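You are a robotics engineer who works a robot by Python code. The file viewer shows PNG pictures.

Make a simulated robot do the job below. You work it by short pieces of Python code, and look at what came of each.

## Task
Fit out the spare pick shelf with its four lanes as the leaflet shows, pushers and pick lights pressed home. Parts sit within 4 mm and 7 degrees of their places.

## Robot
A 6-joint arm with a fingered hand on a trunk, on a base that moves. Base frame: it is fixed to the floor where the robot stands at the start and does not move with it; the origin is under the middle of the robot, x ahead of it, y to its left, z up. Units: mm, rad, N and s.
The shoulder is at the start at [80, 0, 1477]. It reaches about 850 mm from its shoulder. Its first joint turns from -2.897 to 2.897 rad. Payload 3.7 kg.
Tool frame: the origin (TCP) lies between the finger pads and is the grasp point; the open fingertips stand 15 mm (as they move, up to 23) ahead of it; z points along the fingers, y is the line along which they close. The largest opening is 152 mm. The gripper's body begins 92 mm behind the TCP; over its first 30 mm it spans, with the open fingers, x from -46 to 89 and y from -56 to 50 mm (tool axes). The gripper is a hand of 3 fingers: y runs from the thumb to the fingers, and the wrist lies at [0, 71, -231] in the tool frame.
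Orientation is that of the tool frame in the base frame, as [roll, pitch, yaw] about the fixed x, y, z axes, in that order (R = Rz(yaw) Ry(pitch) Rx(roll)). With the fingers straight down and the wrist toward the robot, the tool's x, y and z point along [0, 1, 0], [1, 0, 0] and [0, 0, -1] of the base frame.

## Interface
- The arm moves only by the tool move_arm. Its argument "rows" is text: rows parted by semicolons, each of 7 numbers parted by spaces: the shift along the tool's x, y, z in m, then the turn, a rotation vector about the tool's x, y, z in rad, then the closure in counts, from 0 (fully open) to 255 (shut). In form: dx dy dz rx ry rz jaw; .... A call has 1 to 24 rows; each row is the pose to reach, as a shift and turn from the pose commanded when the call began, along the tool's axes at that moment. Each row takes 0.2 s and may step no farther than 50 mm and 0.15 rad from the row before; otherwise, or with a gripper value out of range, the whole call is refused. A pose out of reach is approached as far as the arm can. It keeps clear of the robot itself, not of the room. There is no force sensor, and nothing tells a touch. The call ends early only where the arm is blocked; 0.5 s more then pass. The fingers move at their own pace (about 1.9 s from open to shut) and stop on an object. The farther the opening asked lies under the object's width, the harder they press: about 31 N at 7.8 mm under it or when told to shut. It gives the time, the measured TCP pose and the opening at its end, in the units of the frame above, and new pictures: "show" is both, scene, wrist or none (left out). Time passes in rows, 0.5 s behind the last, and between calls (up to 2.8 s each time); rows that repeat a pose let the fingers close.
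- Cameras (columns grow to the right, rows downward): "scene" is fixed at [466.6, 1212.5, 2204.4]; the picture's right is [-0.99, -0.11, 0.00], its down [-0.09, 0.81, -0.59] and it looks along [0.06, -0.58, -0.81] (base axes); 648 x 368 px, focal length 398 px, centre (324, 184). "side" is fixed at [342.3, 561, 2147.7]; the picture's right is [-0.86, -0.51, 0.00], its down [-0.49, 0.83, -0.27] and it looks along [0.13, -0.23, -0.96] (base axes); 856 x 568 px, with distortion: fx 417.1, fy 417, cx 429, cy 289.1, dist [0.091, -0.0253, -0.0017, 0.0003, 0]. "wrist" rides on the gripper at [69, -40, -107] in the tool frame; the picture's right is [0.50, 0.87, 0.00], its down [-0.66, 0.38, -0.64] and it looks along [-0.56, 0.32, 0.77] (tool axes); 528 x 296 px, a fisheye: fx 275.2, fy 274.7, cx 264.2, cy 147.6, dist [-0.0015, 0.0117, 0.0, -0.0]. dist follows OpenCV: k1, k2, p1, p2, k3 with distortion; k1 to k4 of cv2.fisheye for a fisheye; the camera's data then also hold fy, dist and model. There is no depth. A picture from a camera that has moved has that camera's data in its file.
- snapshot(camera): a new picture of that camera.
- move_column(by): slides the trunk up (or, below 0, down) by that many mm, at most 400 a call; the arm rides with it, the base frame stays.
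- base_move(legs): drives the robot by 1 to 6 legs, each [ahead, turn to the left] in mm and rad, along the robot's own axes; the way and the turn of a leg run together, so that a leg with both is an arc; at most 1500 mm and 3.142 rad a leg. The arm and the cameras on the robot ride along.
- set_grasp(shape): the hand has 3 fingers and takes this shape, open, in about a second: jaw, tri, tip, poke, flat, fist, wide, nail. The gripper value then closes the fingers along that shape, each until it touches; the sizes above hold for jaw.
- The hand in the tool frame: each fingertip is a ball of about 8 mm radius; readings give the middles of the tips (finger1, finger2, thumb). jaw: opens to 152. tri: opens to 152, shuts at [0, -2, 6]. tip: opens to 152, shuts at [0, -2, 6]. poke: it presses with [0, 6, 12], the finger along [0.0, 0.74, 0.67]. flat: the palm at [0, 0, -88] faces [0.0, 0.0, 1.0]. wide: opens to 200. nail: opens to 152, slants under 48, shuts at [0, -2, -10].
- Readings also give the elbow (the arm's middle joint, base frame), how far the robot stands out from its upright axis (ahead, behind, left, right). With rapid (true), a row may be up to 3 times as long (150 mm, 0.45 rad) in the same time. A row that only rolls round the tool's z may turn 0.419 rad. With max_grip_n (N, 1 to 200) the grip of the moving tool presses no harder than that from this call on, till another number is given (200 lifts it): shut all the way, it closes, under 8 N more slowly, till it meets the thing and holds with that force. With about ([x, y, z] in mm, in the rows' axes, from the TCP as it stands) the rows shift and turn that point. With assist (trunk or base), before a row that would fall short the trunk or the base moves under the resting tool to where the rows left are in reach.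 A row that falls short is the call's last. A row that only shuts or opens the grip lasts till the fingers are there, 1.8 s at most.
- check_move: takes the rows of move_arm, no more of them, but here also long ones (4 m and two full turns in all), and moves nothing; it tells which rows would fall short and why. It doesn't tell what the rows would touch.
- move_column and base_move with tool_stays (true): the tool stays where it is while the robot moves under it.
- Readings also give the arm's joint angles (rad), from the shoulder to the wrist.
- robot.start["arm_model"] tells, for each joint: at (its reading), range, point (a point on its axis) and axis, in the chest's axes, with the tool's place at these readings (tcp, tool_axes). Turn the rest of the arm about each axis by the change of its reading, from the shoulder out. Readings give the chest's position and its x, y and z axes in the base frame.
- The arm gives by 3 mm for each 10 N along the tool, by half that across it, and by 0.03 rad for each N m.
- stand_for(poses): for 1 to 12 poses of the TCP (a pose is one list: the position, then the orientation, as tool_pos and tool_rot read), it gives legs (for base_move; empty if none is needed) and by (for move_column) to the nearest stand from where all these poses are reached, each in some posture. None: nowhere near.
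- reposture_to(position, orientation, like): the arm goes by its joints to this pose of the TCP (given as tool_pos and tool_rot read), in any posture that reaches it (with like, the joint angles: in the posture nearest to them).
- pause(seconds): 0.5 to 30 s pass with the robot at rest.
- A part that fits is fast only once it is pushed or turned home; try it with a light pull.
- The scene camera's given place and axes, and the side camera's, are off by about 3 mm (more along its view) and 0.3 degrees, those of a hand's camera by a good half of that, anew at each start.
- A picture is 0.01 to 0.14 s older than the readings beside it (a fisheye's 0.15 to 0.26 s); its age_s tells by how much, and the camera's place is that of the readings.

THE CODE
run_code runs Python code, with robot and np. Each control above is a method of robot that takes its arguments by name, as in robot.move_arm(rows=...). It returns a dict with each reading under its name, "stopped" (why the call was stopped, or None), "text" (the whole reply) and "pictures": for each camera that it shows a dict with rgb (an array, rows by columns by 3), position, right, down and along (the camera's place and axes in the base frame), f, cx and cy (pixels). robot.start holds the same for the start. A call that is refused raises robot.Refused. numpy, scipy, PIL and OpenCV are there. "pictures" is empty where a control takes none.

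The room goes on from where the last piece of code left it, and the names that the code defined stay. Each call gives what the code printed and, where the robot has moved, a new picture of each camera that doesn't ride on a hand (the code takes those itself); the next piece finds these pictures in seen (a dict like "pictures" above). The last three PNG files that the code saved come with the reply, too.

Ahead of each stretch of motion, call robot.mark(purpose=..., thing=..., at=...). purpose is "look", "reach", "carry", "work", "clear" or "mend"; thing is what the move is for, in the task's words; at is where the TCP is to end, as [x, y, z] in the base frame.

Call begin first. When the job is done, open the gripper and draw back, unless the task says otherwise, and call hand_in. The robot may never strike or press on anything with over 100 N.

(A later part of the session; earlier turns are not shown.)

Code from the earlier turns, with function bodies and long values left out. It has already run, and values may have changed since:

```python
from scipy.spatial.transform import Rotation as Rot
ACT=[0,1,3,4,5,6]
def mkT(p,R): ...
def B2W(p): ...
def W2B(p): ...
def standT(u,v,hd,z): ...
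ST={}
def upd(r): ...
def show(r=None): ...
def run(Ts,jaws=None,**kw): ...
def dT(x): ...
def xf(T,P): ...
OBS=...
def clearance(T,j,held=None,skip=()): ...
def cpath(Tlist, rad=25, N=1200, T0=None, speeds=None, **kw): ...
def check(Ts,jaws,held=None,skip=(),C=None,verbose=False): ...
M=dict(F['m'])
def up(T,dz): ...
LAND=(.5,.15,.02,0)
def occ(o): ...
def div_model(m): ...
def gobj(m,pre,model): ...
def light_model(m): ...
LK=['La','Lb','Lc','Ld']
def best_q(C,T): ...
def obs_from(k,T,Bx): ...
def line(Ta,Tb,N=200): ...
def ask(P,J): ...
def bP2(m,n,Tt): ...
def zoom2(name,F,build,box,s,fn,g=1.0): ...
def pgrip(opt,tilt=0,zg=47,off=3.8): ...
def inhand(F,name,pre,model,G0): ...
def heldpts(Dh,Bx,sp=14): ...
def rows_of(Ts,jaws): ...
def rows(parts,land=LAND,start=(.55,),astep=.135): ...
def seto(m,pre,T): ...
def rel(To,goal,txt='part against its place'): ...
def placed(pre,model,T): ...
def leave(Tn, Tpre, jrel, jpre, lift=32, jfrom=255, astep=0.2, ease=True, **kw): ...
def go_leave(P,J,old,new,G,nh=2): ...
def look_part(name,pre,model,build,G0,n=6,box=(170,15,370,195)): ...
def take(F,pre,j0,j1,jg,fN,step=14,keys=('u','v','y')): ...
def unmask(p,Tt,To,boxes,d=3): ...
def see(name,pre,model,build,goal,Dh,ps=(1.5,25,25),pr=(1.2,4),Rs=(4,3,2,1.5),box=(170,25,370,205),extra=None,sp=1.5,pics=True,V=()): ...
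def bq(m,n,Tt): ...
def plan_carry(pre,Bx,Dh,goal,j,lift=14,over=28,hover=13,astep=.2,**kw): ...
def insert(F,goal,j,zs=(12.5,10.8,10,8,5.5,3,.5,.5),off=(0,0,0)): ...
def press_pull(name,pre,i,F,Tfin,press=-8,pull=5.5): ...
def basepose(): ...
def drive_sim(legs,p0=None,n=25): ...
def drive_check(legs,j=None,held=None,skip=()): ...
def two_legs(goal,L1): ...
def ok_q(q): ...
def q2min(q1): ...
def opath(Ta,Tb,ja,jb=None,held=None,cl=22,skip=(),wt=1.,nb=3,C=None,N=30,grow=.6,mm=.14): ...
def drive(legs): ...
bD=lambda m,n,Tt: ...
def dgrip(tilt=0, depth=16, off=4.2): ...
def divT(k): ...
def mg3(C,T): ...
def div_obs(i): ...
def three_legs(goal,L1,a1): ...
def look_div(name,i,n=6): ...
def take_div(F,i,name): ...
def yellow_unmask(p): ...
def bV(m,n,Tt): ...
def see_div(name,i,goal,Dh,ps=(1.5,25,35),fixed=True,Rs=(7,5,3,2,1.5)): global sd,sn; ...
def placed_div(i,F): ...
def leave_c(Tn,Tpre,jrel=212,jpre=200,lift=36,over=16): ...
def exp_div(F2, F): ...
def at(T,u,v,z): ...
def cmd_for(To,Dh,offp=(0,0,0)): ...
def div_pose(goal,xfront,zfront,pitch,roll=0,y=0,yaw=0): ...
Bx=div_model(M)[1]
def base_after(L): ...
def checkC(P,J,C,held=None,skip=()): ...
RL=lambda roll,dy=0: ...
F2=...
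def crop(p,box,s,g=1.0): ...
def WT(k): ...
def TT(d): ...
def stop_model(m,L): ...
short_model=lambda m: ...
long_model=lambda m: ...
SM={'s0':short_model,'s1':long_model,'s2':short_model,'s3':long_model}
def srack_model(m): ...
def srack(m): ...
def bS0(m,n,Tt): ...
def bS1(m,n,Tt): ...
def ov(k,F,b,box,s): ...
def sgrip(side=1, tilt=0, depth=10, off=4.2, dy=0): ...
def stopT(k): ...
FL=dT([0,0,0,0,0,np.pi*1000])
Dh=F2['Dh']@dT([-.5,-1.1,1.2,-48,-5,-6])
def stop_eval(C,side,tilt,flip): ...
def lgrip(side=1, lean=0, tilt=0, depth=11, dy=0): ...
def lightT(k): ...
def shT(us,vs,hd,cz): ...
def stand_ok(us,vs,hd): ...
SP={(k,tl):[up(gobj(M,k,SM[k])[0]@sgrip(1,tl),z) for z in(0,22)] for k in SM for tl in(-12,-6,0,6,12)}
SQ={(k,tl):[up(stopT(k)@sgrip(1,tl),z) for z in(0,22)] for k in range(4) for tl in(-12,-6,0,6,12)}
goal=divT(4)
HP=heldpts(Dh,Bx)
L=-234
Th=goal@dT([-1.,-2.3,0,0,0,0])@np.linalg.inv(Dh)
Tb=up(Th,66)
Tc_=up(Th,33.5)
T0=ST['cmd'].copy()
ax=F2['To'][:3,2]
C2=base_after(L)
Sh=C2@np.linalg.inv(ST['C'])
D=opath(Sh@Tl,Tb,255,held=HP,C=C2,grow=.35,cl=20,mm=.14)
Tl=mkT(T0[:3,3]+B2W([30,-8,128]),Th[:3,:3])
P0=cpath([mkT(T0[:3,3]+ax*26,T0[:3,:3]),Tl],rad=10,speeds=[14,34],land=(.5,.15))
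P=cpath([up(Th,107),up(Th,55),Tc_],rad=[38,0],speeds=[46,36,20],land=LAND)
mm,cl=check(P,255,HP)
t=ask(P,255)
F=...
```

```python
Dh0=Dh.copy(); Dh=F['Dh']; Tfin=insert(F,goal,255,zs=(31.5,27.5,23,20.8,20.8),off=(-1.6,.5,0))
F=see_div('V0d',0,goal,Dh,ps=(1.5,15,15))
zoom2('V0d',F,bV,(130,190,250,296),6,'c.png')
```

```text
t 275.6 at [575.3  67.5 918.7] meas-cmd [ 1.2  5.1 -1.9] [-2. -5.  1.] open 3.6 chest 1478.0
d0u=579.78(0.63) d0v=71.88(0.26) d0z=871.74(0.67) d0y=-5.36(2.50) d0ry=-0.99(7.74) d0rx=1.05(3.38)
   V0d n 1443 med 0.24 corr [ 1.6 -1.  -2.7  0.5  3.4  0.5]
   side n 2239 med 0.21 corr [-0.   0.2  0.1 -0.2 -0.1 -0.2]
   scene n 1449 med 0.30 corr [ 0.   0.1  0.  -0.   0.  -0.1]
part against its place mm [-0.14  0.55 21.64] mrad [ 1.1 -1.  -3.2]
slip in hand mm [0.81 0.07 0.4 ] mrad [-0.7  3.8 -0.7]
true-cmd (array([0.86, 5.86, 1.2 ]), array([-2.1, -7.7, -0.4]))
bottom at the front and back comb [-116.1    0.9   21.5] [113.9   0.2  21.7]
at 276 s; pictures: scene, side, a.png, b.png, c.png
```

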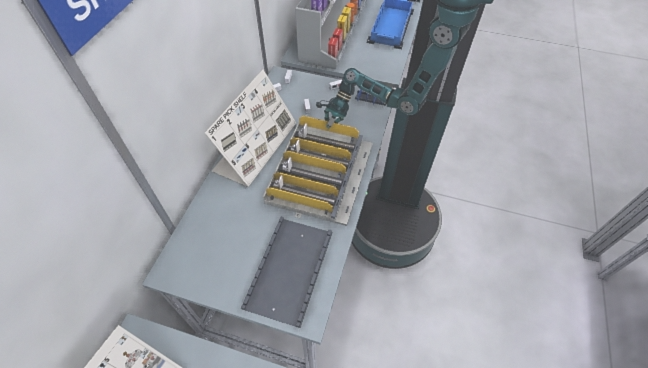

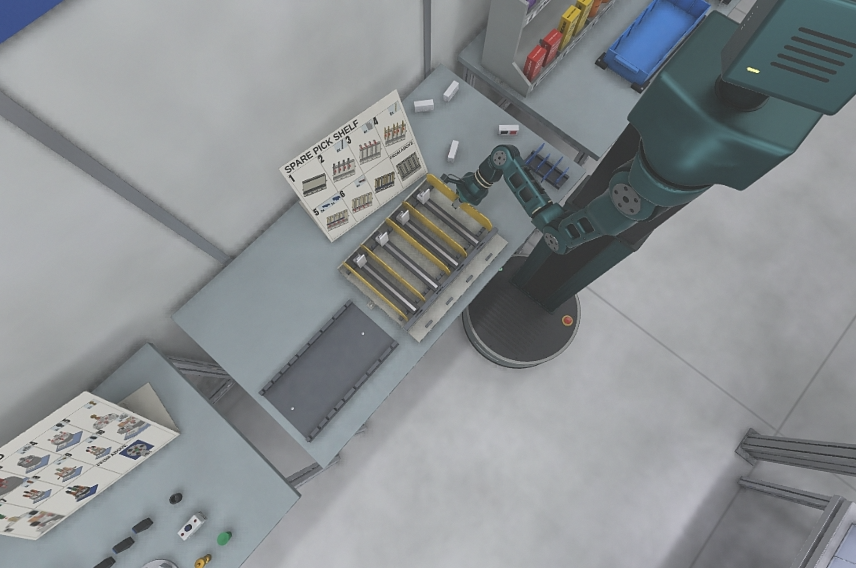

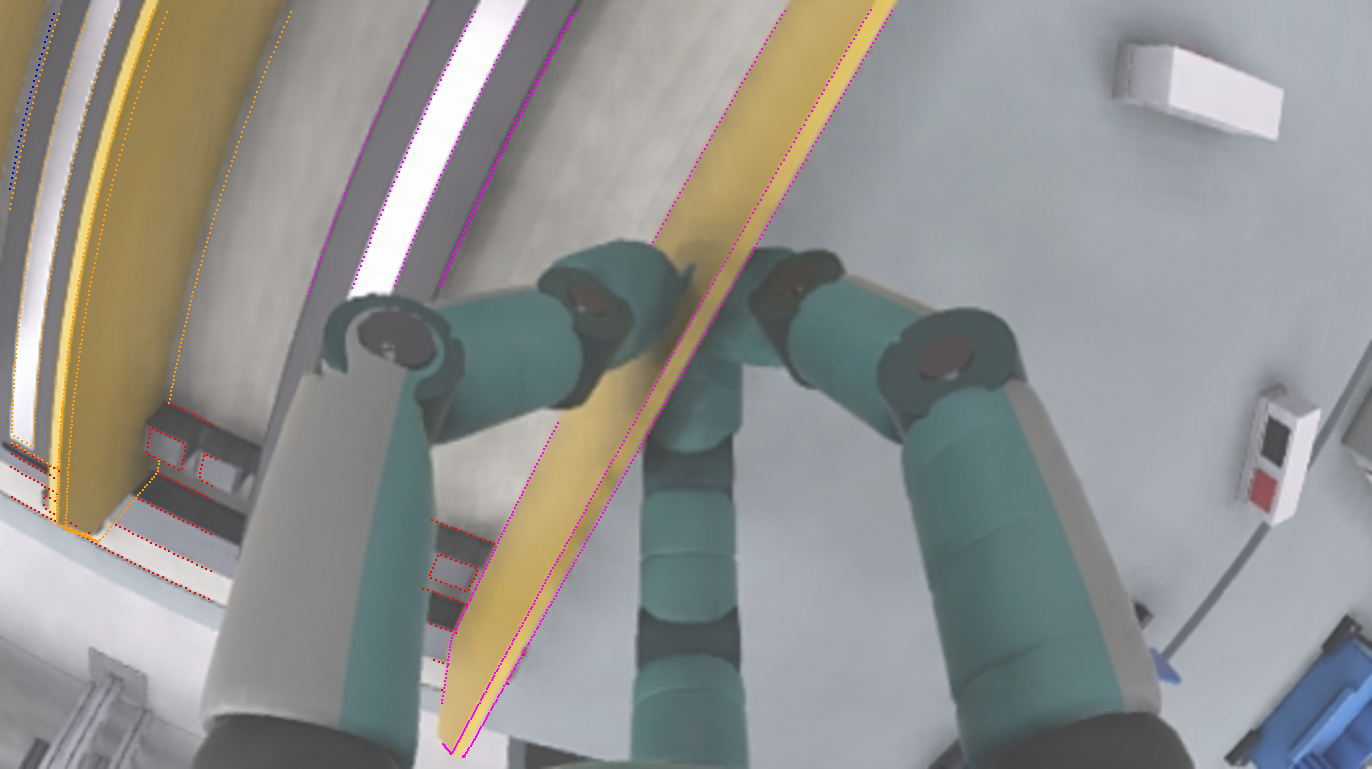

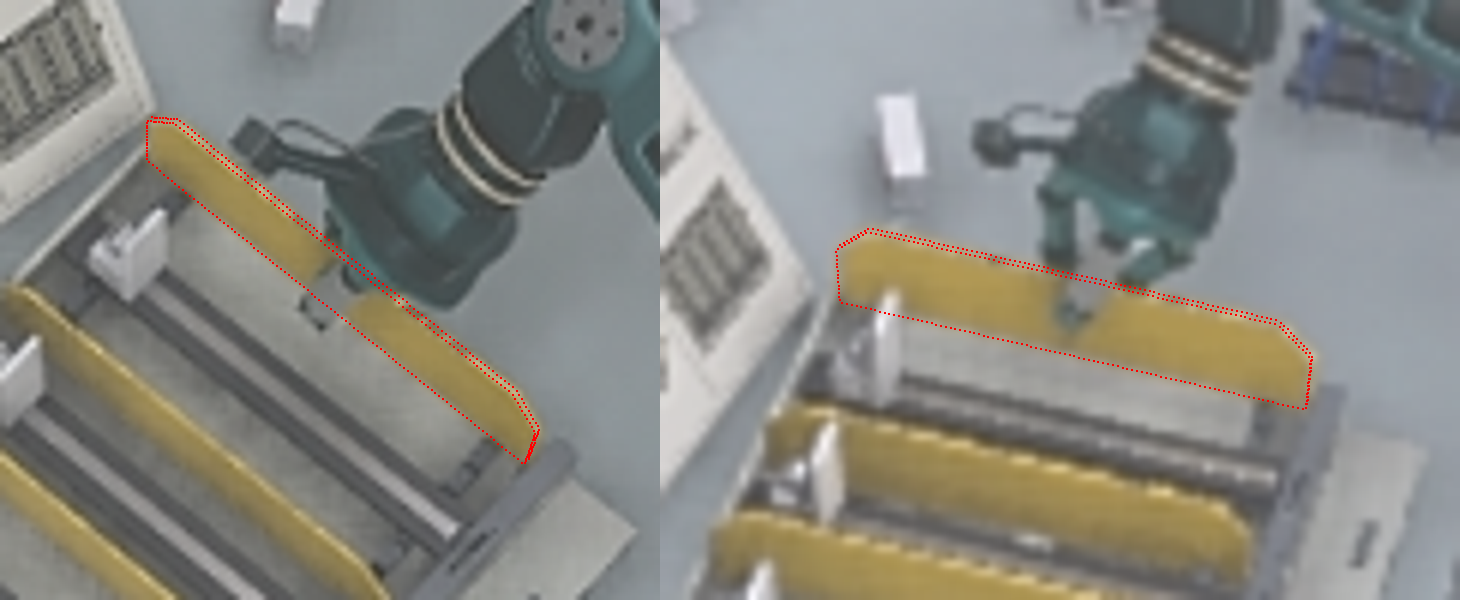

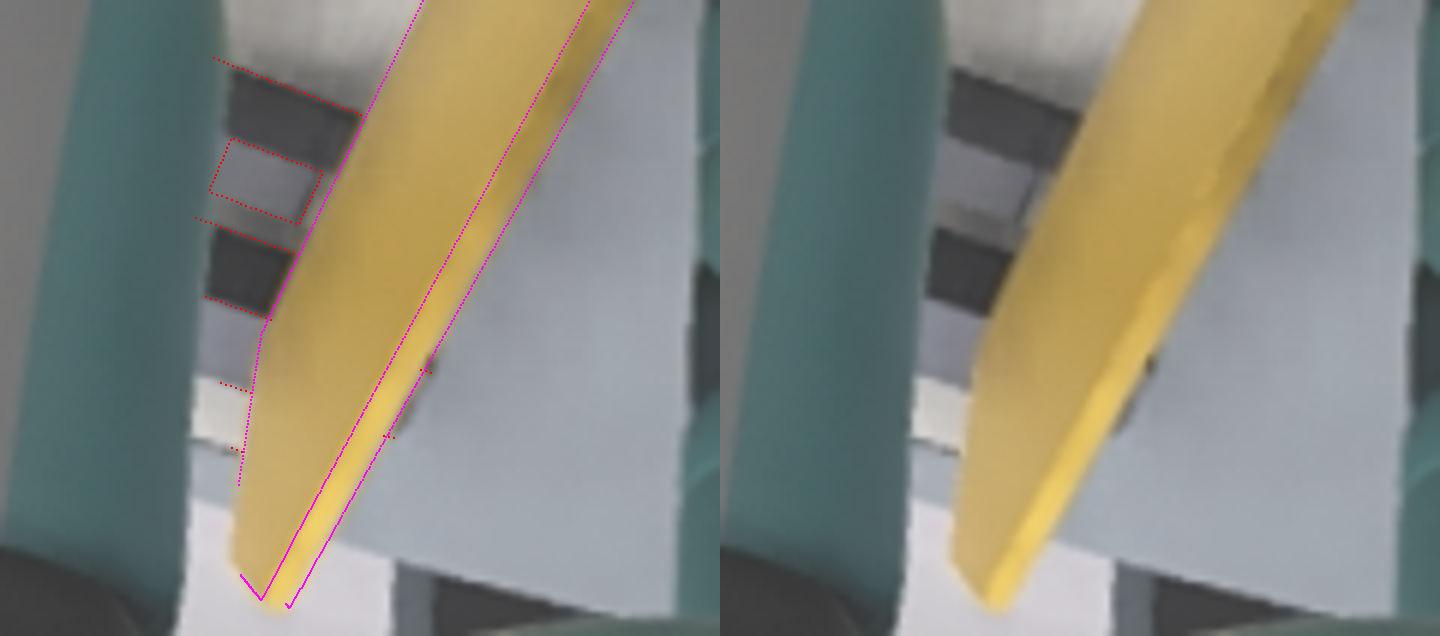

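```python
Fa=F
ex={'d1u':2,'d1v':1.5,'d1rx':40,'d1y':5,'d2u':2,'d2rx':40,'k0u':.7,'k0v':.5,'k1u':.7}
print('wrist only'); Fw=see('V0d','d0',div_model,bV,goal,Dh0@dT([0,-.2,0,17,8,-1]),ps=(1.0,15,15),pr=(2,4),sp=1.5,Rs=(5,3,2,1.5),extra=ex,box=(130,190,250,296))
E=np.linalg.inv(goal)@Fw['To']; print(xf(E,[-138.5,0,0]).round(1),xf(E,[138.5,0,0]).round(1))
```

```text
wrist only
d0u=578.03(0.87) d0v=71.13(0.33) d0z=872.16(0.74) d0y=-0.69(2.88) d0ry=-17.60(9.09) d0rx=1.64(3.72) d1u=579.21(0.23) d1v=192.65(0.48) d1rx=-12.94(7.35) d1y=-0.22(2.66) d2u=579.65(2.00) d2rx=1.85(39.96) k0u=581.14(0.70) k0v=131.58(0.24) k1u=579.71(0.24)
   V0d n 2109 med 0.19 corr [ 2.6 -0.4 -3.5 -0.9  4.3 -0.7]
part against its place mm [-1.88 -0.19 22.05] mrad [  1.7 -17.6   1.5]
slip in hand mm [ 0.83 -0.02 -0.77] mrad [ 2.  -7.9  3.5]
true-cmd (array([1.53, 5.26, 2.21]), array([-3.8, -8.6,  0.3]))
[-140.4   -0.4   19.6] [136.6   0.   24.5]
at 276 s; pictures: a.png, b.png
```

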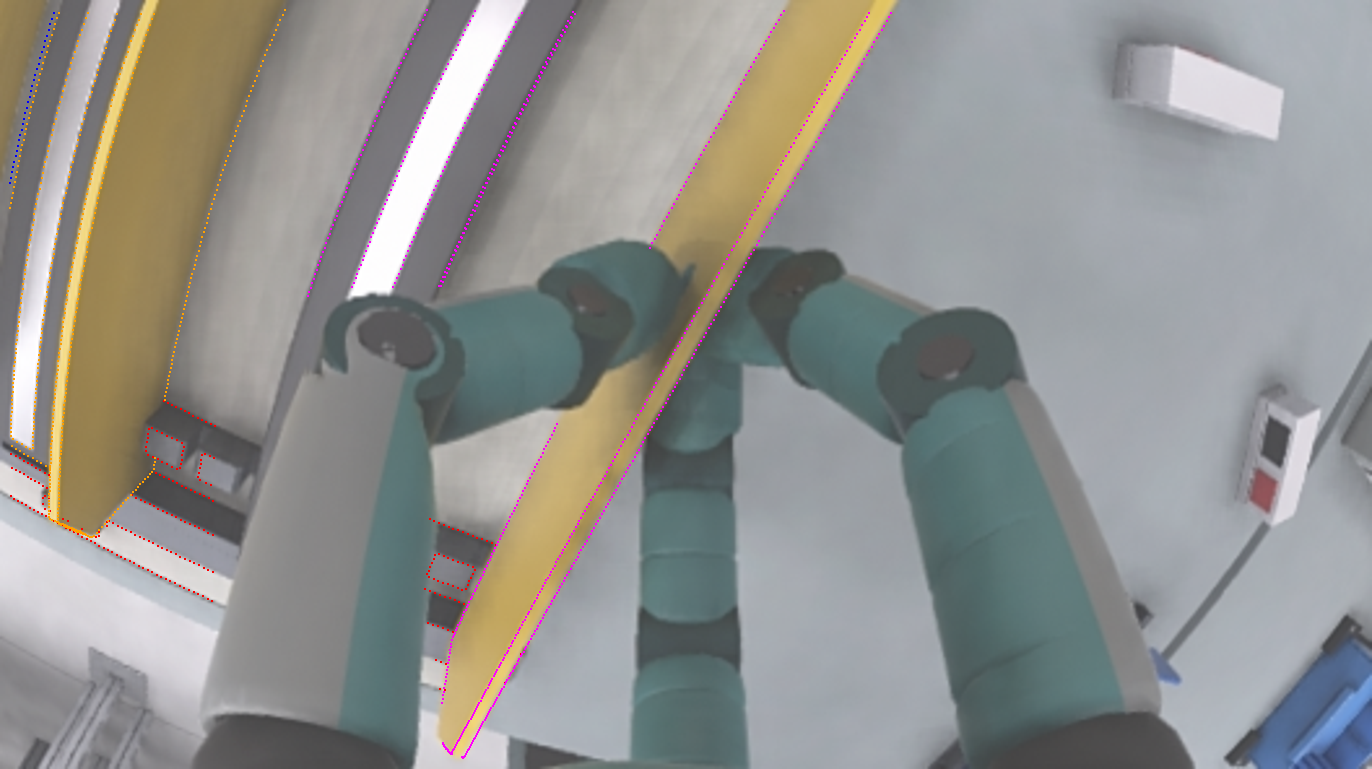

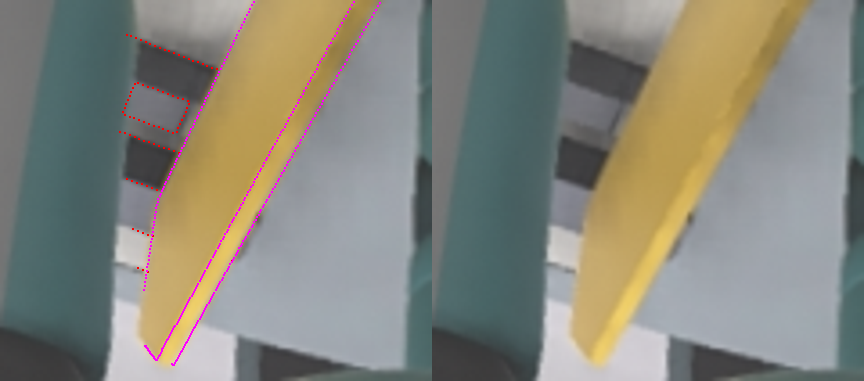

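```python
F=dict(Fa); F['To']=goal@dT([-.9,.2,21.8,1.3,-7,-1]); F['Dh']=np.linalg.inv(F['Tn'])@F['To']
Dh=F['Dh']; Tfin=insert(F,goal,255,zs=(21,19.5,17.5,15,11,6.5,2.5,.7,.7),off=(0,0,0))
for k in('d1u','d1v','d1rx','d1y'): M[k]=Fw['m'][k]
F=see_div('V0e',0,goal,Dh,ps=(1,15,15))
```

```text
t 277.6 at [573.7  66.3 900.3] meas-cmd [-1.7  4.   0.8] [ 1. -6.  1.] open 3.6 chest 1478.0
d0u=579.99(0.61) d0v=71.05(0.36) d0z=851.81(0.60) d0y=-4.30(2.82) d0ry=10.14(7.77) d0rx=-2.22(4.53)
   V0e n 1442 med 0.21 corr [ 2.1 -0.7  0.3 -2.1  2.2 -0.9]
   side n 2237 med 0.21 corr [-0.1  0.2  0.1 -0.3 -0.1 -0.2]
   scene n 1448 med 0.30 corr [ 0.   0.1  0.  -0.1  0.  -0.1]
part against its place mm [ 0.08 -0.27  1.7 ] mrad [-2.2 10.1 -2.1]
slip in hand mm [0.28 0.32 0.27] mrad [-0.3  9.8 -3.3]
true-cmd (array([0.68, 5.37, 1.94]), array([-4. , -7.3,  0.8]))
bottom at the front and back comb [-115.9   -0.     2.9] [114.1  -0.5   0.5]
at 278 s; pictures: scene, side, a.png, b.png
```

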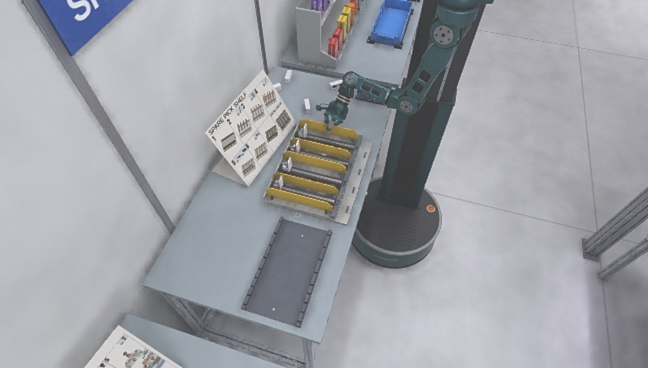

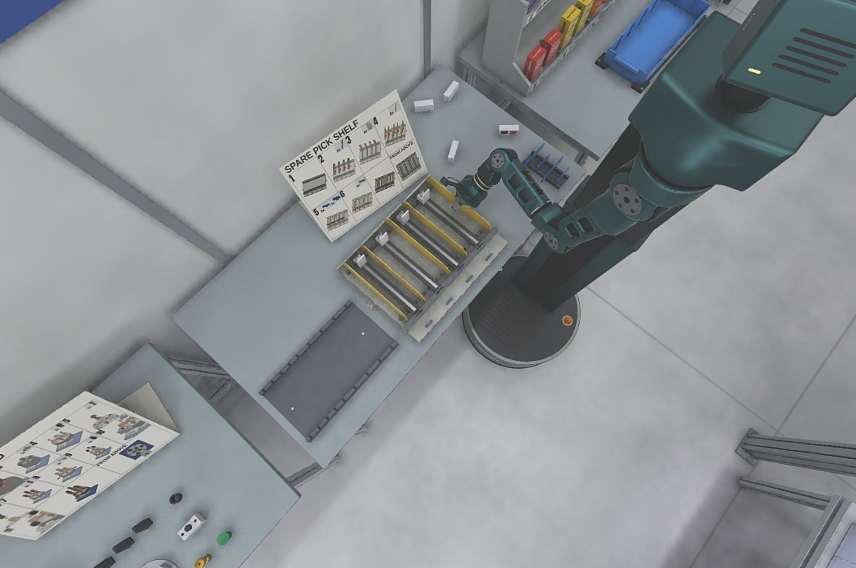

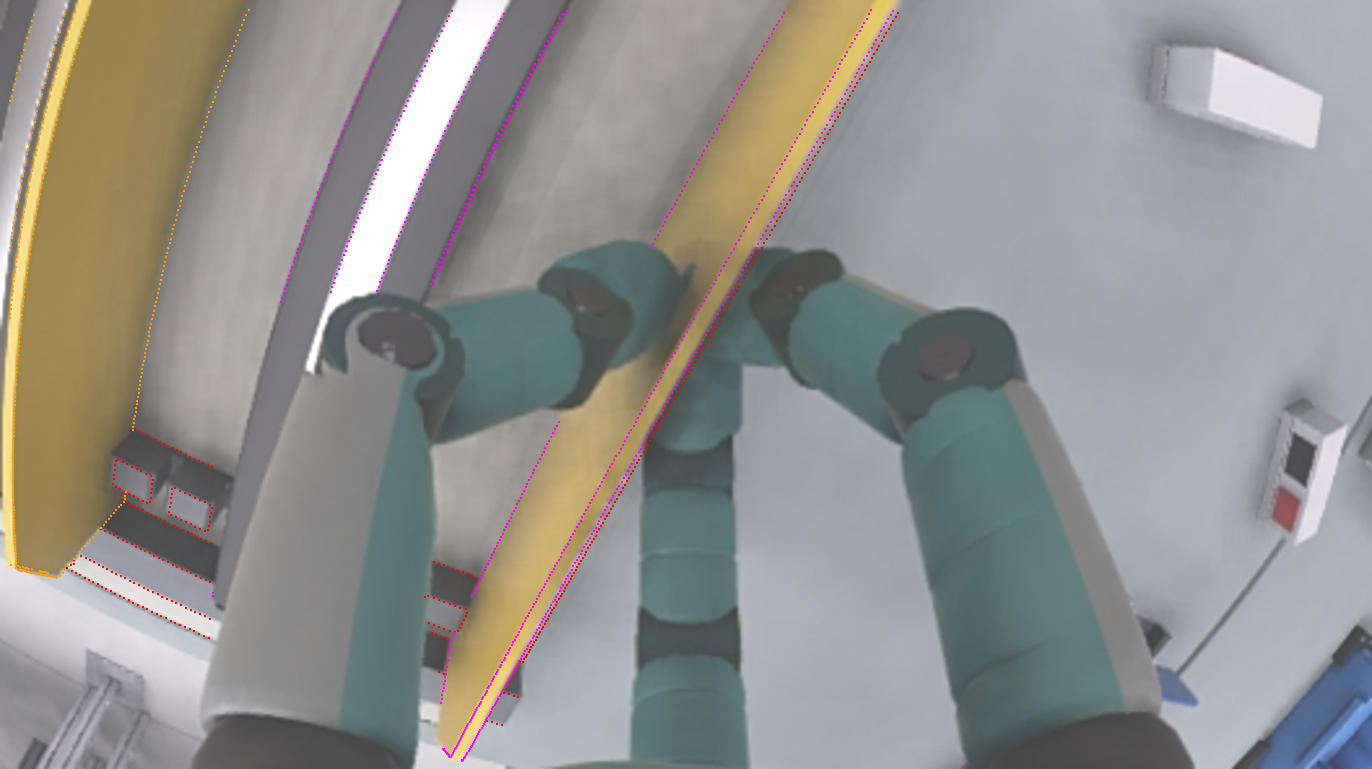

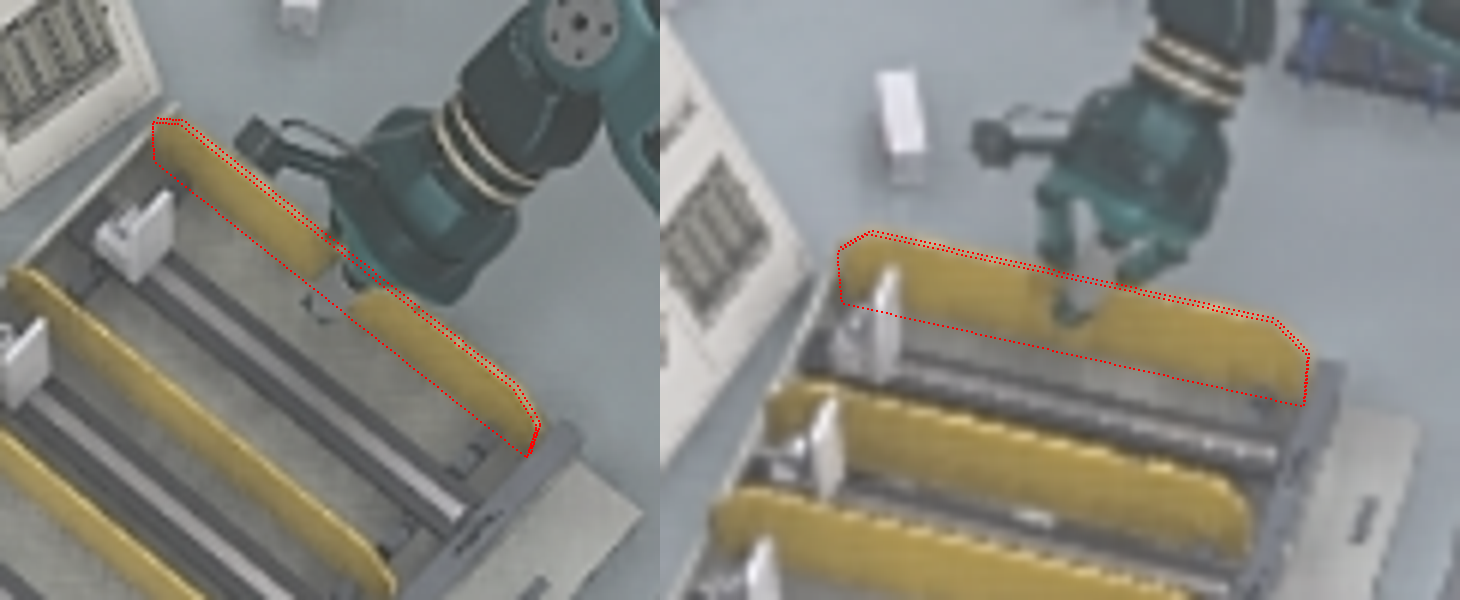

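```python
placed_div(0,F)
OBS.pop('stops',None); OBS['srack']=[(366,-279,820),(530,-224,839)]
for k in SM: o=gobj(M,k,SM[k]); obs_from(k,o[0],o[2])
bp=basepose(); GB=(376,4,0)
d=np.array(GB[:2])-bp[:2]; legs=[[0,np.arctan2(d[1],d[0])-bp[2]],[np.linalg.norm(d),0]]; print(legs)
O=drive_sim(legs); CB=standT(*O[-1][:2],np.degrees(O[-1][2]),ST['C'][2,3]); Sh=CB@np.linalg.inv(ST['C'])
G=gobj(M,'s0',SM['s0'])[0]@sgrip(1,0); Tpre=up(G,30); Tride=np.linalg.inv(Sh)@up(G,85); print(W2B(Tride[:3,3]),mg3(CB,up(G,85)),mg3(CB,Tpre),mg3(CB,G))
Tn=up(Tfin,1.3); Ta=up(Tn,40); D=opath(Ta,Tride,212,206,mm=.1); P=rows([(line(Tn,Ta),24),(D,48)],astep=.2); checkC(P,212,ST['C'])
```

```text
[[0, np.float64(-1.5795024149429164)], [np.float64(188.4335702193803), 0]]
[443.15336204  17.57185763 947.9281625 ] 0.19088385941341102 0.34952732339163384 0.43127698114933066
0 [575.  62. 913.] tilt 18 m 0.39 [ 1.87  0.09  1.57  0.76 -1.6   1.22] 2 d0
1 [575.  62. 937.] tilt 18 m 0.35 [ 1.87  0.1   1.66  0.77 -1.66  1.29] 13 d0
2 [578.  58. 947.] tilt 21 m 0.27 [ 1.86  0.1   1.71  0.72 -1.74  1.15] 19 d0
3 [579.  55. 955.] tilt 25 m 0.19 [ 1.85  0.09  1.74  0.65 -1.82  0.97] 24 d0
4 [580.  52. 959.] tilt 29 m 0.13 [ 1.83  0.09  1.77  0.57 -1.88  0.78] 27 d0
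5 [579.  48. 960.] tilt 32 m 0.10 [ 1.82  0.07  1.79  0.46 -1.91  0.57] 25 d0
6 [577.  43. 955.] tilt 35 m 0.10 [ 1.81  0.05  1.8   0.34 -1.91  0.36] 22 d0
7 [573.  37. 949.] tilt 37 m 0.11 [ 1.79  0.03  1.81  0.21 -1.89  0.16] 23 d0
8 [567.  31. 943.] tilt 38 m 0.13 [ 1.78  0.01  1.82  0.08 -1.87 -0.04] 28 d0
9 [558.  28. 939.] tilt 37 m 0.15 [ 1.76 -0.01  1.83 -0.04 -1.86 -0.23] 27 d0
10 [548.  26. 938.] tilt 35 m 0.15 [ 1.74 -0.03  1.85 -0.16 -1.86 -0.43] 24 d0
11 [536.  27. 939.] tilt 32 m 0.13 [ 1.72 -0.04  1.87 -0.27 -1.88 -0.63] 22 d0
12 [521.  28. 942.] tilt 27 m 0.11 [ 1.69 -0.05  1.9  -0.37 -1.89 -0.83] 22 d0
13 [505.  30. 945.] tilt 22 m 0.10 [ 1.66 -0.05  1.93 -0.45 -1.91 -1.04] 23 d0
14 [488.  31. 947.] tilt 17 m 0.10 [ 1.63 -0.07  1.95 -0.54 -1.9  -1.24] 25 d0
15 [471.  29. 947.] tilt 11 m 0.13 [ 1.6  -0.08  1.97 -0.61 -1.88 -1.43] 28 d0
16 [454.  23. 947.] tilt 4 m 0.16 [ 1.58 -0.1   1.98 -0.68 -1.84 -1.62] 35 d0
17 [446.  19. 948.] tilt 1 m 0.18 [ 1.56 -0.11  1.98 -0.71 -1.82 -1.71] 41 d0
18 [444.  18. 948.] tilt 0 m 0.19 [ 1.56 -0.11  1.98 -0.72 -1.82 -1.74] 41 d0
19 [443.  18. 948.] tilt 0 m 0.19 [ 1.56 -0.11  1.98 -0.72 -1.82 -1.75] 41 d0
20 [443.  18. 948.] tilt 0 m 0.19 [ 1.56 -0.11  1.98 -0.72 -1.82 -1.75] 41 d0
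at 278 s; pictures: none, as the robot has not moved
```

```python
def summary(P,C,held=None,j=255):
    Q=np.array([best_q(C,T) if best_q(C,T) is not None else np.full(7,np.nan) for T in P]); X=np.array([T[:3,3] for T in P]); R=Rot.from_matrix(np.array([T[:3,:3] for T in P]))
    print('rows',len(P),'len %.0f'%np.linalg.norm(np.diff(X,axis=0),axis=1).sum(),'turn %.1f'%(R[:-1].inv()*R[1:]).magnitude().sum(),'max tilt %.0f'%np.degrees(np.arccos(-np.array([T[2,2] for T in P]))).max(),'max u %.0f'%W2B(X)[:,0].max(),'min m %.2f'%min(mg3(C,T) for T in P),'joint travel',np.abs(np.diff(Q,axis=0)).sum(0)[ACT].round(1),'clear %.0f %s'%min(clearance(T,j,held) for T in P[3:-5]))
keep={k:OBS.pop(k) for k in SM}
for s,l in(('s0',0),('s2',2),('s3',3)):
    for side,flip in((1,0),(-1,1)):
        g=sgrip(side,0); Ta=up(gobj(M,s,SM[s])[0]@g,22); Tb=up(stopT(l)@(FL if flip else np.eye(4))@g,24); HPs=heldpts(np.linalg.inv(g),SM[s](M)[1])
        if best_q(CB,Ta) is None: print('none'); continue
        D=opath(Ta,Tb,255,held=HPs,C=CB,grow=.35,cl=20,mm=.1); P=rows([(D,46)],astep=.2); print(s,l,'flip',flip,end=' '); summary(P,CB,HPs)
OBS.update(keep)
```

```text
s0 0 flip 0 rows 30 len 1157 turn 2.3 max tilt 42 max u 766 min m 0.09 joint travel [2.9 0.8 1.2 1.6 0.6 3. ] clear 5 d4
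s0 0 flip 1 rows 29 len 1091 turn 3.4 max tilt 25 max u 739 min m 0.04 joint travel [3.4 1.  1.6 0.4 0.4 0.3] clear 7 d0
s2 2 flip 0 rows 29 len 1113 turn 2.1 max tilt 43 max u 779 min m 0.08 joint travel [2.5 0.9 0.4 1.4 0.2 2.8] clear -1 d2
s2 2 flip 1 rows 25 len 771 turn 3.6 max tilt 29 max u 667 min m 0.07 joint travel [3.1 0.3 0.4 1.7 0.2 0.1] clear -4 d0
s3 3 flip 0 rows 24 len 824 turn 3.4 max tilt 50 max u 728 min m 0.06 joint travel [2.5 0.6 1.  1.9 0.1 2.5] clear -1 d0
s3 3 flip 1 rows 31 len 728 turn 5.1 max tilt 55 max u 689 min m 0.02 joint travel [3.7 0.4 1.7 2.7 0.3 0.2] clear -1 pA
at 278 s; pictures: none, as the robot has not moved
```

```python
for k in SM:
    for tl in(0,-10):
        G=gobj(M,k,SM[k])[0]@sgrip(-1,tl); q=best_q(ST['C'],G); print(k,tl,None if q is None else q[ACT].round(2),[round(float(mg3(ST['C'],up(G,z))),2) for z in(0,25,50,90)])
bp=basepose()
for dv in(60,90,120,160,200):
    C=standT(bp[0],331+dv-80,91.2,1478); print('shoulder ahead of the slot by',dv,[[round(float(mg3(C,up(stopT(1)@sgrip(-1,tl),z))),2) for z in(0,30,70)] for tl in(0,-10)],best_q(C,stopT(1)@sgrip(-1,0))[ACT].round(2))
G=gobj(M,'s0',SM['s0'])[0]@sgrip(-1,0); Tpre=up(G,30)
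Tn=up(Tfin,1.3); Ta=up(Tn,40); D=opath(Ta,up(Tpre,20),212,206,mm=.1); P=rows([(line(Tn,Ta),24),(D,48),(line(up(Tpre,20),G),24)],astep=.2); checkC(P,212,ST['C']); t=ask(P,212)
```

```text
s0 0 [ 2.79  0.18  1.31  0.68 -1.28  1.81] [0.07, 0.07, 0.07, 0.07]
s0 -10 [ 2.75  0.07  1.45  0.63 -1.13  1.76] [0.11, 0.11, 0.11, 0.11]
s1 0 [ 2.69  0.24  1.23  0.66 -1.2   1.88] [0.17, 0.17, 0.17, 0.17]
s1 -10 [ 2.64  0.12  1.38  0.6  -1.06  1.85] [0.22, 0.21, 0.21, 0.21]
s2 0 [ 2.6   0.3   1.13  0.65 -1.12  1.93] [0.26, 0.26, 0.26, 0.26]
s2 -10 [ 2.54  0.19  1.28  0.56 -0.99  1.93] [0.29, 0.28, 0.27, 0.28]
s3 0 [ 2.52  0.39  1.    0.65 -1.03  1.97] [0.34, 0.34, 0.34, 0.34]
s3 -10 [ 2.46  0.27  1.16  0.53 -0.91  2.  ] [0.37, 0.36, 0.35, 0.35]
shoulder ahead of the slot by 60 [[-0.13, -0.13, -0.12], [-0.0, 0.01, 0.02]] [ 1.92 -0.34  1.97  0.26 -0.97  2.74]
shoulder ahead of the slot by 90 [[-0.21, -0.21, -0.2], [-0.05, -0.06, -0.04]] [ 2.07 -0.31  1.94  0.35 -1.02  2.57]
shoulder ahead of the slot by 120 [[-0.16, -0.16, -0.15], [-0.22, -0.23, -0.21]] [ 2.2  -0.26  1.91  0.43 -1.08  2.44]
shoulder ahead of the slot by 160 [[-0.09, -0.09, -0.07], [-0.16, -0.17, -0.15]] [ 2.34 -0.19  1.85  0.5  -1.15  2.31]
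shoulder ahead of the slot by 200 [[-0.01, -0.0, 0.01], [-0.09, -0.09, -0.08]] [ 2.45 -0.11  1.77  0.55 -1.21  2.21]
0 [575.  62. 913.] tilt 18 m 0.39 [ 1.87  0.09  1.57  0.76 -1.6   1.22] 2 d0
1 [575.  62. 937.] tilt 18 m 0.35 [ 1.87  0.1   1.66  0.77 -1.66  1.29] 13 d0
2 [555.  31. 957.] tilt 10 m 0.15 [ 1.97  0.16  1.67  0.8  -1.86  1.4 ] 35 d0
3 [531. -10. 957.] tilt 6 m 0.10 [ 2.08  0.16  1.68  0.78 -1.91  1.48] 61 d0
4 [507. -49. 947.] tilt 3 m 0.14 [ 2.2   0.14  1.69  0.75 -1.87  1.55] 92 d0
5 [483. -85. 938.] tilt 1 m 0.20 [ 2.31  0.11  1.69  0.73 -1.8   1.62] 102 bench
6 [ 461. -120.  931.] tilt 1 m 0.20 [ 2.43  0.1   1.68  0.71 -1.74  1.68] 81 s1
7 [ 441. -157.  928.] tilt 0 m 0.21 [ 2.54  0.11  1.66  0.7  -1.67  1.75] 51 s1
8 [ 421. -194.  924.] tilt 0 m 0.21 [ 2.65  0.13  1.62  0.69 -1.59  1.82] 44 s1
9 [ 399. -231.  918.] tilt 0 m 0.12 [ 2.74  0.15  1.56  0.67 -1.49  1.89] 36 s0
10 [ 384. -251.  902.] tilt 0 m 0.07 [ 2.79  0.17  1.48  0.65 -1.4   1.91] 24 s0
11 [ 384. -251.  879.] tilt 0 m 0.07 [ 2.79  0.17  1.38  0.67 -1.33  1.85] 6 s0
12 [ 384. -251.  867.] tilt 0 m 0.07 [ 2.79  0.18  1.33  0.67 -1.29  1.82] 5 s0
13 [ 384. -251.  863.] tilt 0 m 0.07 [ 2.79  0.18  1.31  0.68 -1.28  1.81] 5 s0
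14 [ 384. -251.  863.] tilt 0 m 0.07 [ 2.79  0.18  1.31  0.68 -1.28  1.81] 5 s0
15 [ 384. -251.  863.] tilt 0 m 0.07 [ 2.79  0.18  1.31  0.68 -1.28  1.81] 5 s0
would fall short: row 7, 8, 9, 10, 11, 12, 13, 14, 15, 16 (row 7: the arm would meet the robot's body; short by 33.0 mm and 0.157 rad; no clear posture reaches the last pose from here; it does with the base -300.0 mm ahead and 0.0 to the left; with assist the robot looks for a place from which the rows are in reach)
fingertips at the last pose, as now bent (base frame): [[326.0, -320.0, 857.0], [328.0, -310.0, 857.0], [341.0, -318.0, 857.0]]
at 278 s; pictures: scene, side
```

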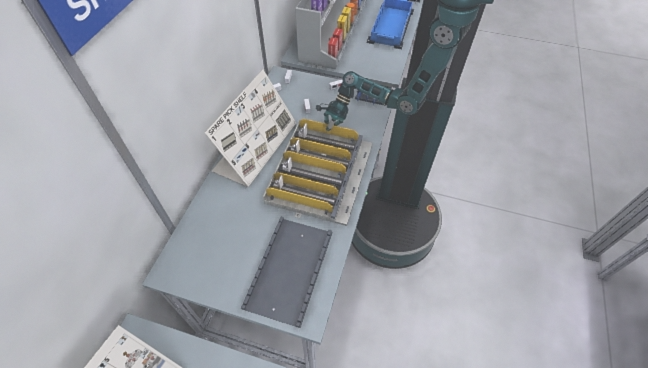

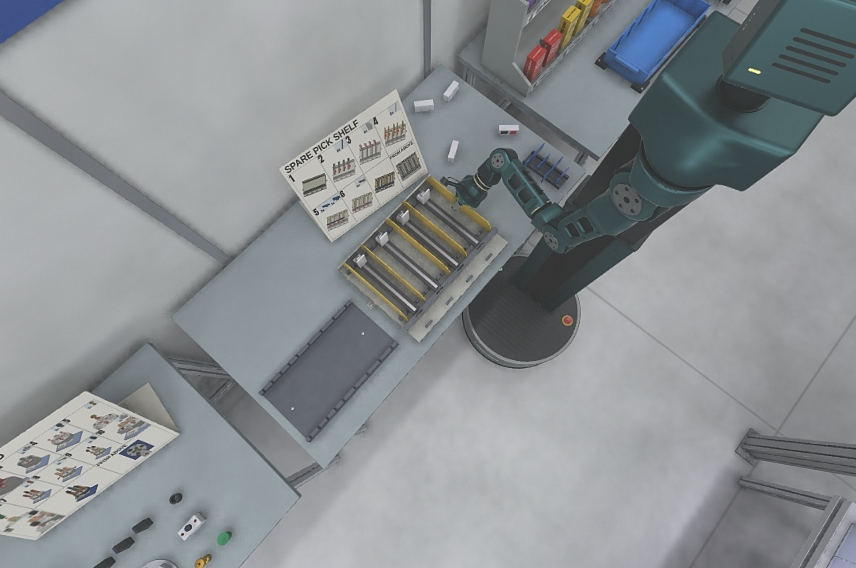

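```python
out={}
for us in(188,):
  for s,l in(('s0',0),('s1',1),('s2',2),('s3',3),('s0',2),('s1',3),('s2',0),('s3',1)):
    res=[]
    for vs in range(140,540,20):
        for cz in range(1180,1480,30):
            C=shT(us,vs,-90,cz)
            for tl in(0,-8,-16,-24):
                g=sgrip(-1,tl); a=min(mg3(C,up(gobj(M,s,SM[s])[0]@g,z)) for z in(0,25))
                if a<0: continue
                b=min(mg3(C,up(stopT(l)@g,z)) for z in(0,55)); res.append((round(float(min(a,b)),2),vs,cz,tl))
    res.sort(reverse=True); out[s,l]=res; print(s,l,res[:3],[r for r in res if r[3]==0][:2],[r for r in res if r[3]==-8][:2])
```

```text
s0 0 [(0.24, 140, 1390, 0), (0.23, 200, 1450, -16), (0.23, 200, 1420, -16)] [(0.24, 140, 1390, 0), (0.22, 140, 1420, 0)] [(0.23, 160, 1450, -8), (0.23, 160, 1420, -8)]
s1 1 [(0.21, 140, 1420, -24), (0.2, 140, 1450, -24), (0.16, 160, 1420, -24)] [(0.08, 140, 1330, 0), (0.04, 160, 1330, 0)] [(0.11, 140, 1360, -8), (0.08, 140, 1390, -8)]
s2 2 [(0.04, 140, 1330, -24), (0.03, 200, 1420, 0), (0.01, 200, 1390, 0)] [(0.03, 200, 1420, 0), (0.01, 200, 1390, 0)] [(-0.0, 280, 1360, -8), (-0.0, 220, 1420, -8)]
s3 3 [(0.2, 240, 1420, -16), (0.2, 220, 1420, -8), (0.16, 280, 1390, -24)] [(0.11, 200, 1390, 0), (0.11, 180, 1420, 0)] [(0.2, 220, 1420, -8), (0.12, 240, 1390, -8)]
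s0 2 [(0.09, 320, 1390, -16), (0.06, 360, 1360, -24), (0.06, 340, 1390, -24)] [(0.05, 200, 1450, 0), (0.03, 200, 1420, 0)] [(0.01, 300, 1360, -8), (0.0, 280, 1390, -8)]
s1 3 [(0.24, 280, 1420, -16), (0.23, 300, 1420, -24), (0.23, 260, 1450, -16)] [(0.23, 200, 1450, 0), (0.22, 220, 1420, 0)] [(0.22, 220, 1450, -8), (0.21, 240, 1420, -8)]
s2 0 [(0.24, 140, 1390, 0), (0.23, 200, 1450, -16), (0.23, 200, 1420, -16)] [(0.24, 140, 1390, 0), (0.22, 140, 1420, 0)] [(0.23, 160, 1450, -8), (0.23, 160, 1420, -8)]
s3 1 [(0.21, 140, 1420, -24), (0.2, 140, 1450, -24), (0.16, 160, 1420, -24)] [(0.08, 140, 1330, 0), (0.04, 160, 1330, 0)] [(0.11, 140, 1360, -8), (0.08, 140, 1390, -8)]
at 278 s; pictures: none, as the robot has not moved
```

```python
for cz in(1478,1455,1430):
  for tl in(0,-6):
    g=sgrip(-1,tl); print('chest',cz,'tilt',tl)
    print('   place by dv',[(dv,round(float(min(mg3(shT(188,331+dv,-90,cz),up(stopT(1)@g,z)) for z in(0,30,60))),2)) for dv in(50,70,90,110,140)])
    for s in SM: print('   pick',s,[(vs,round(float(mg3(shT(188,vs,-90,cz),gobj(M,s,SM[s])[0]@g)),2)) for vs in(-79,80,110,140,170,200,230,260)])
```

```text
chest 1478 tilt 0
   place by dv [(50, 0.15), (70, 0.23), (90, 0.23), (110, 0.24), (140, 0.26)]
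   pick s0 [(-79, 0.17), (80, 0.55), (110, 0.65), (140, 0.71), (170, 0.49), (200, 0.05), (230, -1.0), (260, -1.0)]
   pick s1 [(-79, 0.29), (80, 0.6), (110, 0.7), (140, 0.61), (170, 0.36), (200, -1.0), (230, -1.0), (260, -1.0)]
   pick s2 [(-79, 0.41), (80, 0.69), (110, 0.68), (140, 0.47), (170, 0.04), (200, -1.0), (230, -1.0), (260, -1.0)]
   pick s3 [(-79, 0.52), (80, 0.7), (110, 0.52), (140, 0.22), (170, -1.0), (200, -1.0), (230, -1.0), (260, -1.0)]
chest 1478 tilt -6
   place by dv [(50, 0.04), (70, 0.16), (90, 0.23), (110, 0.23), (140, 0.24)]
   pick s0 [(-79, 0.14), (80, 0.48), (110, 0.57), (140, 0.66), (170, 0.67), (200, 0.43), (230, -1.0), (260, -1.0)]
   pick s1 [(-79, 0.26), (80, 0.53), (110, 0.62), (140, 0.72), (170, 0.57), (200, 0.28), (230, -1.0), (260, -1.0)]
   pick s2 [(-79, 0.38), (80, 0.63), (110, 0.7), (140, 0.64), (170, 0.41), (200, -1.0), (230, -1.0), (260, -1.0)]
   pick s3 [(-79, 0.5), (80, 0.74), (110, 0.67), (140, 0.47), (170, 0.09), (200, -1.0), (230, -1.0), (260, -1.0)]
chest 1455 tilt 0
   place by dv [(50, 0.13), (70, 0.23), (90, 0.23), (110, 0.24), (140, 0.26)]
   pick s0 [(-79, 0.16), (80, 0.54), (110, 0.63), (140, 0.69), (170, 0.65), (200, 0.39), (230, -1.0), (260, -1.0)]
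   pick s1 [(-79, 0.28), (80, 0.59), (110, 0.68), (140, 0.75), (170, 0.55), (200, 0.21), (230, -1.0), (260, -1.0)]
   pick s2 [(-79, 0.4), (80, 0.67), (110, 0.75), (140, 0.64), (170, 0.39), (200, -1.0), (230, -1.0), (260, -1.0)]
   pick s3 [(-79, 0.52), (80, 0.78), (110, 0.67), (140, 0.46), (170, -0.03), (200, -1.0), (230, -1.0), (260, -1.0)]
chest 1455 tilt -6
   place by dv [(50, 0.04), (70, 0.15), (90, 0.23), (110, 0.23), (140, 0.24)]
   pick s0 [(-79, 0.13), (80, 0.47), (110, 0.56), (140, 0.65), (170, 0.75), (200, 0.61), (230, 0.31), (260, -1.0)]
   pick s1 [(-79, 0.25), (80, 0.52), (110, 0.61), (140, 0.7), (170, 0.71), (200, 0.49), (230, 0.04), (260, -1.0)]
   pick s2 [(-79, 0.38), (80, 0.61), (110, 0.69), (140, 0.77), (170, 0.59), (200, 0.31), (230, -1.0), (260, -1.0)]
   pick s3 [(-79, 0.5), (80, 0.72), (110, 0.79), (140, 0.63), (170, 0.4), (200, -1.0), (230, -1.0), (260, -1.0)]
chest 1430 tilt 0
   place by dv [(50, 0.11), (70, 0.21), (90, 0.24), (110, 0.24), (140, 0.26)]
   pick s0 [(-79, 0.16), (80, 0.53), (110, 0.59), (140, 0.61), (170, 0.65), (200, 0.58), (230, 0.23), (260, -1.0)]
   pick s1 [(-79, 0.28), (80, 0.58), (110, 0.66), (140, 0.69), (170, 0.7), (200, 0.46), (230, -1.0), (260, -1.0)]
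   pick s2 [(-79, 0.4), (80, 0.66), (110, 0.74), (140, 0.77), (170, 0.57), (200, 0.26), (230, -1.0), (260, -1.0)]
   pick s3 [(-79, 0.51), (80, 0.76), (110, 0.81), (140, 0.63), (170, 0.38), (200, -1.0), (230, -1.0), (260, -1.0)]
chest 1430 tilt -6
   place by dv [(50, 0.04), (70, 0.14), (90, 0.22), (110, 0.24), (140, 0.24)]
   pick s0 [(-79, 0.13), (80, 0.46), (110, 0.55), (140, 0.64), (170, 0.7), (200, 0.74), (230, 0.52), (260, 0.08)]
   pick s1 [(-79, 0.25), (80, 0.52), (110, 0.6), (140, 0.69), (170, 0.78), (200, 0.66), (230, 0.39), (260, -1.0)]
   pick s2 [(-79, 0.37), (80, 0.61), (110, 0.67), (140, 0.75), (170, 0.74), (200, 0.52), (230, 0.14), (260, -1.0)]
   pick s3 [(-79, 0.49), (80, 0.71), (110, 0.78), (140, 0.77), (170, 0.59), (200, 0.31), (230, -1.0), (260, -1.0)]
at 278 s; pictures: none, as the robot has not moved
```

```python
def vert(u,v,z,yaw):
    y=B2W([np.cos(np.radians(yaw)),np.sin(np.radians(yaw)),0]); z_=np.array([0,0,-1.]); return mkT(B2W([u,v,z]),np.c_[np.cross(y,z_),y,z_])
bp=basepose(); Ts_=vert(505,-105,935,-158)
for hd in np.linspace(np.degrees(bp[2]),-89.6,7):
    C=standT(bp[0],bp[1],hd,1478); print(round(hd),best_q(C,Ts_)[ACT].round(2),round(float(mg3(C,Ts_)),2))
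Tn=up(Tfin,1.3); P=[Tn,Tn]+cpath([up(Tn,44),Ts_],T0=Tn,rad=14,speeds=[24,46],land=(.5,.15),astep=.15); J=[255,212]+[212]*(len(P)-2)
checkC(P,J,ST['C']); t=ask(P,J)
O=drive_sim([[0,np.radians(-89.6)-bp[2]]]); print(max(p[0]+x*np.cos(p[2])-y*np.sin(p[2]) for p in O for x in(-65,-265) for y in(-115,115)),np.radians(-89.6)-bp[2])
```

```text
91 [ 2.29  0.1   1.7   0.61 -1.45  2.09] 0.2
61 [ 1.83 -0.01  1.82  0.63 -1.5   2.05] 0.35
31 [ 1.3  -0.13  1.95  0.63 -1.5   2.06] 0.45
1 [ 0.68 -0.23  2.04  0.6  -1.44  2.13] 0.19
-29 [-0.04 -0.27  2.07  0.52 -1.34  2.28] 0.1
-59 [-0.74 -0.22  2.04  0.44 -1.26  2.45] 0.22
-90 [-1.36 -0.12  1.94  0.39 -1.24  2.53] 0.46
0 [575.  62. 900.] tilt 18 m 0.39 [ 1.87  0.1   1.52  0.76 -1.56  1.19] -8 d0
1 [575.  62. 900.] tilt 18 m 0.39 [ 1.87  0.1   1.52  0.76 -1.56  1.19] 2 d0
2 [575.  62. 913.] tilt 18 m 0.39 [ 1.87  0.09  1.57  0.76 -1.59  1.22] 2 d0
3 [575.  62. 936.] tilt 18 m 0.35 [ 1.87  0.1   1.66  0.77 -1.66  1.28] 11 d0
4 [569.  47. 943.] tilt 16 m 0.32 [ 1.91  0.08  1.7   0.77 -1.66  1.38] 17 d0
5 [561.  27. 942.] tilt 15 m 0.23 [ 1.96  0.07  1.72  0.76 -1.62  1.47] 24 d0
6 [552.   7. 941.] tilt 12 m 0.16 [ 2.01  0.06  1.73  0.75 -1.59  1.56] 40 d0
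7 [544. -12. 940.] tilt 10 m 0.15 [ 2.06  0.05  1.74  0.74 -1.57  1.65] 58 d0
8 [536. -32. 939.] tilt 8 m 0.15 [ 2.11  0.05  1.74  0.72 -1.54  1.75] 77 d0
9 [527. -52. 938.] tilt 6 m 0.16 [ 2.16  0.06  1.74  0.7  -1.51  1.84] 97 d0
10 [519. -72. 937.] tilt 4 m 0.17 [ 2.21  0.07  1.73  0.67 -1.49  1.94] 100 bench
11 [510. -92. 936.] tilt 1 m 0.18 [ 2.26  0.08  1.71  0.63 -1.46  2.03] 96 s3
12 [ 506. -102.  935.] tilt 0 m 0.19 [ 2.28  0.09  1.7   0.61 -1.45  2.08] 88 s3
13 [ 505. -105.  935.] tilt 0 m 0.19 [ 2.29  0.09  1.7   0.61 -1.45  2.09] 86 s3
every row is in reach
fingertips at the last pose, as now bent (base frame): [[475.0, -200.0, 929.0], [473.0, -190.0, 929.0], [488.0, -193.0, 929.0]]
308.2376498377931 -3.156055898254301
at 278 s; pictures: scene, side
```

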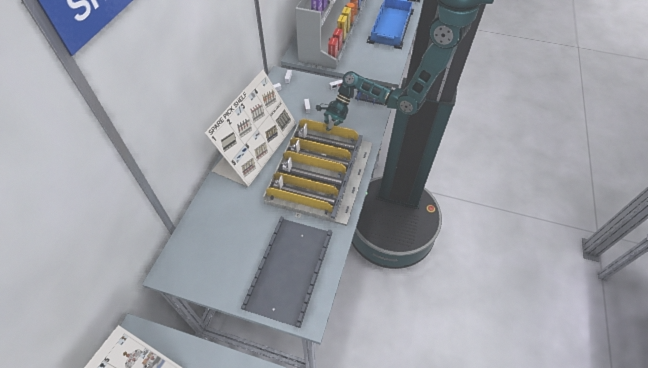

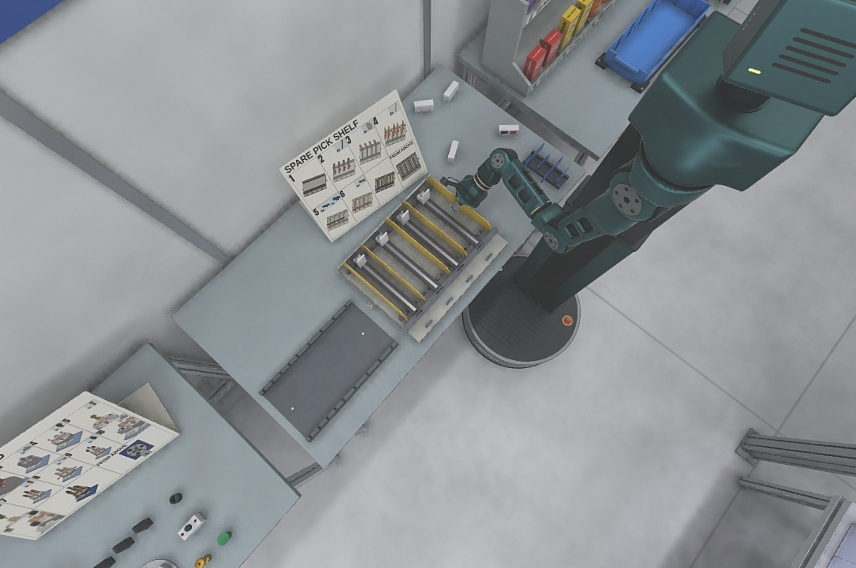

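```python
Ts_=vert(528,-112,930,-158)
P=[Tn,Tn]+cpath([up(Tn,44),Ts_],T0=Tn,rad=14,speeds=[24,46],land=(.5,.15),astep=.21); J=[255,212]+[212]*(len(P)-2); t=ask(P,J)
G=gobj(M,'s2',SM['s2'])[0]@sgrip(-1,0)
if 'every row' in t:
    go_leave(P,J,'divider','front stop',G,nh=2)
    c0=ST['cmd'].copy(); r=upd(robot.base_move(legs=[[0,-3.141]],tool_stays=True)); print(r['text'][:300]); ST['cmd']=ST['T'].copy(); show(); rel(ST['T'],c0,'tool moved')
```

```text
every row is in reach
fingertips at the last pose, as now bent (base frame): [[496.0, -211.0, 924.0], [494.0, -202.0, 924.0], [509.0, -204.0, 924.0]]
t 279.0 at [576.2  64.8 898.1] meas-cmd [ 0.8  2.5 -2. ] [-4. -3. -0.] open 26.0 chest 1477.8
t 281.8 at [ 529.2 -107.6  929.3] meas-cmd [ 1.2  4.4 -0.7] [-3. -1.  0.] open 26.0 chest 1477.8
t 281.8 stopped None tcpB [ 529.2 -107.6  929.3] rot [3.141, -0.003, -1.377] open 26.0 q [2.248, 0.15, 0.0, 1.604, 0.599, -1.389, 2.098]
  tips [[17.8, 9.7, 5.5], [-16.7, 10.0, 6.1], [0.7, -21.3, 6.1]] base [187.6   1.6] 91.2 chest z 1477.8
t: 292.6
tool_pos: [499.1, -206.5, 928.2]
tool_rot: [-3.141, -0.004, -1.381]
opening: 26.0
shape: jaw
fingertips: [[17.8, 9.7, 5.5], [-16.7, 10.0, 6.1], [0.7, -21.3, 6.1]]
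joint angles: [0.997, -0.126, 0.0, 1.916, 0.6, -1.428, 2.107]
elbow: [256.2, -16.7, 1135.3]
trunk travel left (down, up): [-839.
t 292.6 stopped None tcpB [ 529.1 -108.4  928.2] rot [-3.141, -0.004, -1.381] open 26.0 q [0.997, -0.126, 0.0, 1.916, 0.6, -1.428, 2.107]
  tips [[17.8, 9.7, 5.5], [-16.7, 10.0, 6.1], [0.7, -21.3, 6.1]] base [190.3   3.5] 18.1 chest z 1477.8
tool moved mm [-2.91 -2.41  1.8 ] mrad [0.6 4.  3.9]
at 293 s; pictures: scene, side
```

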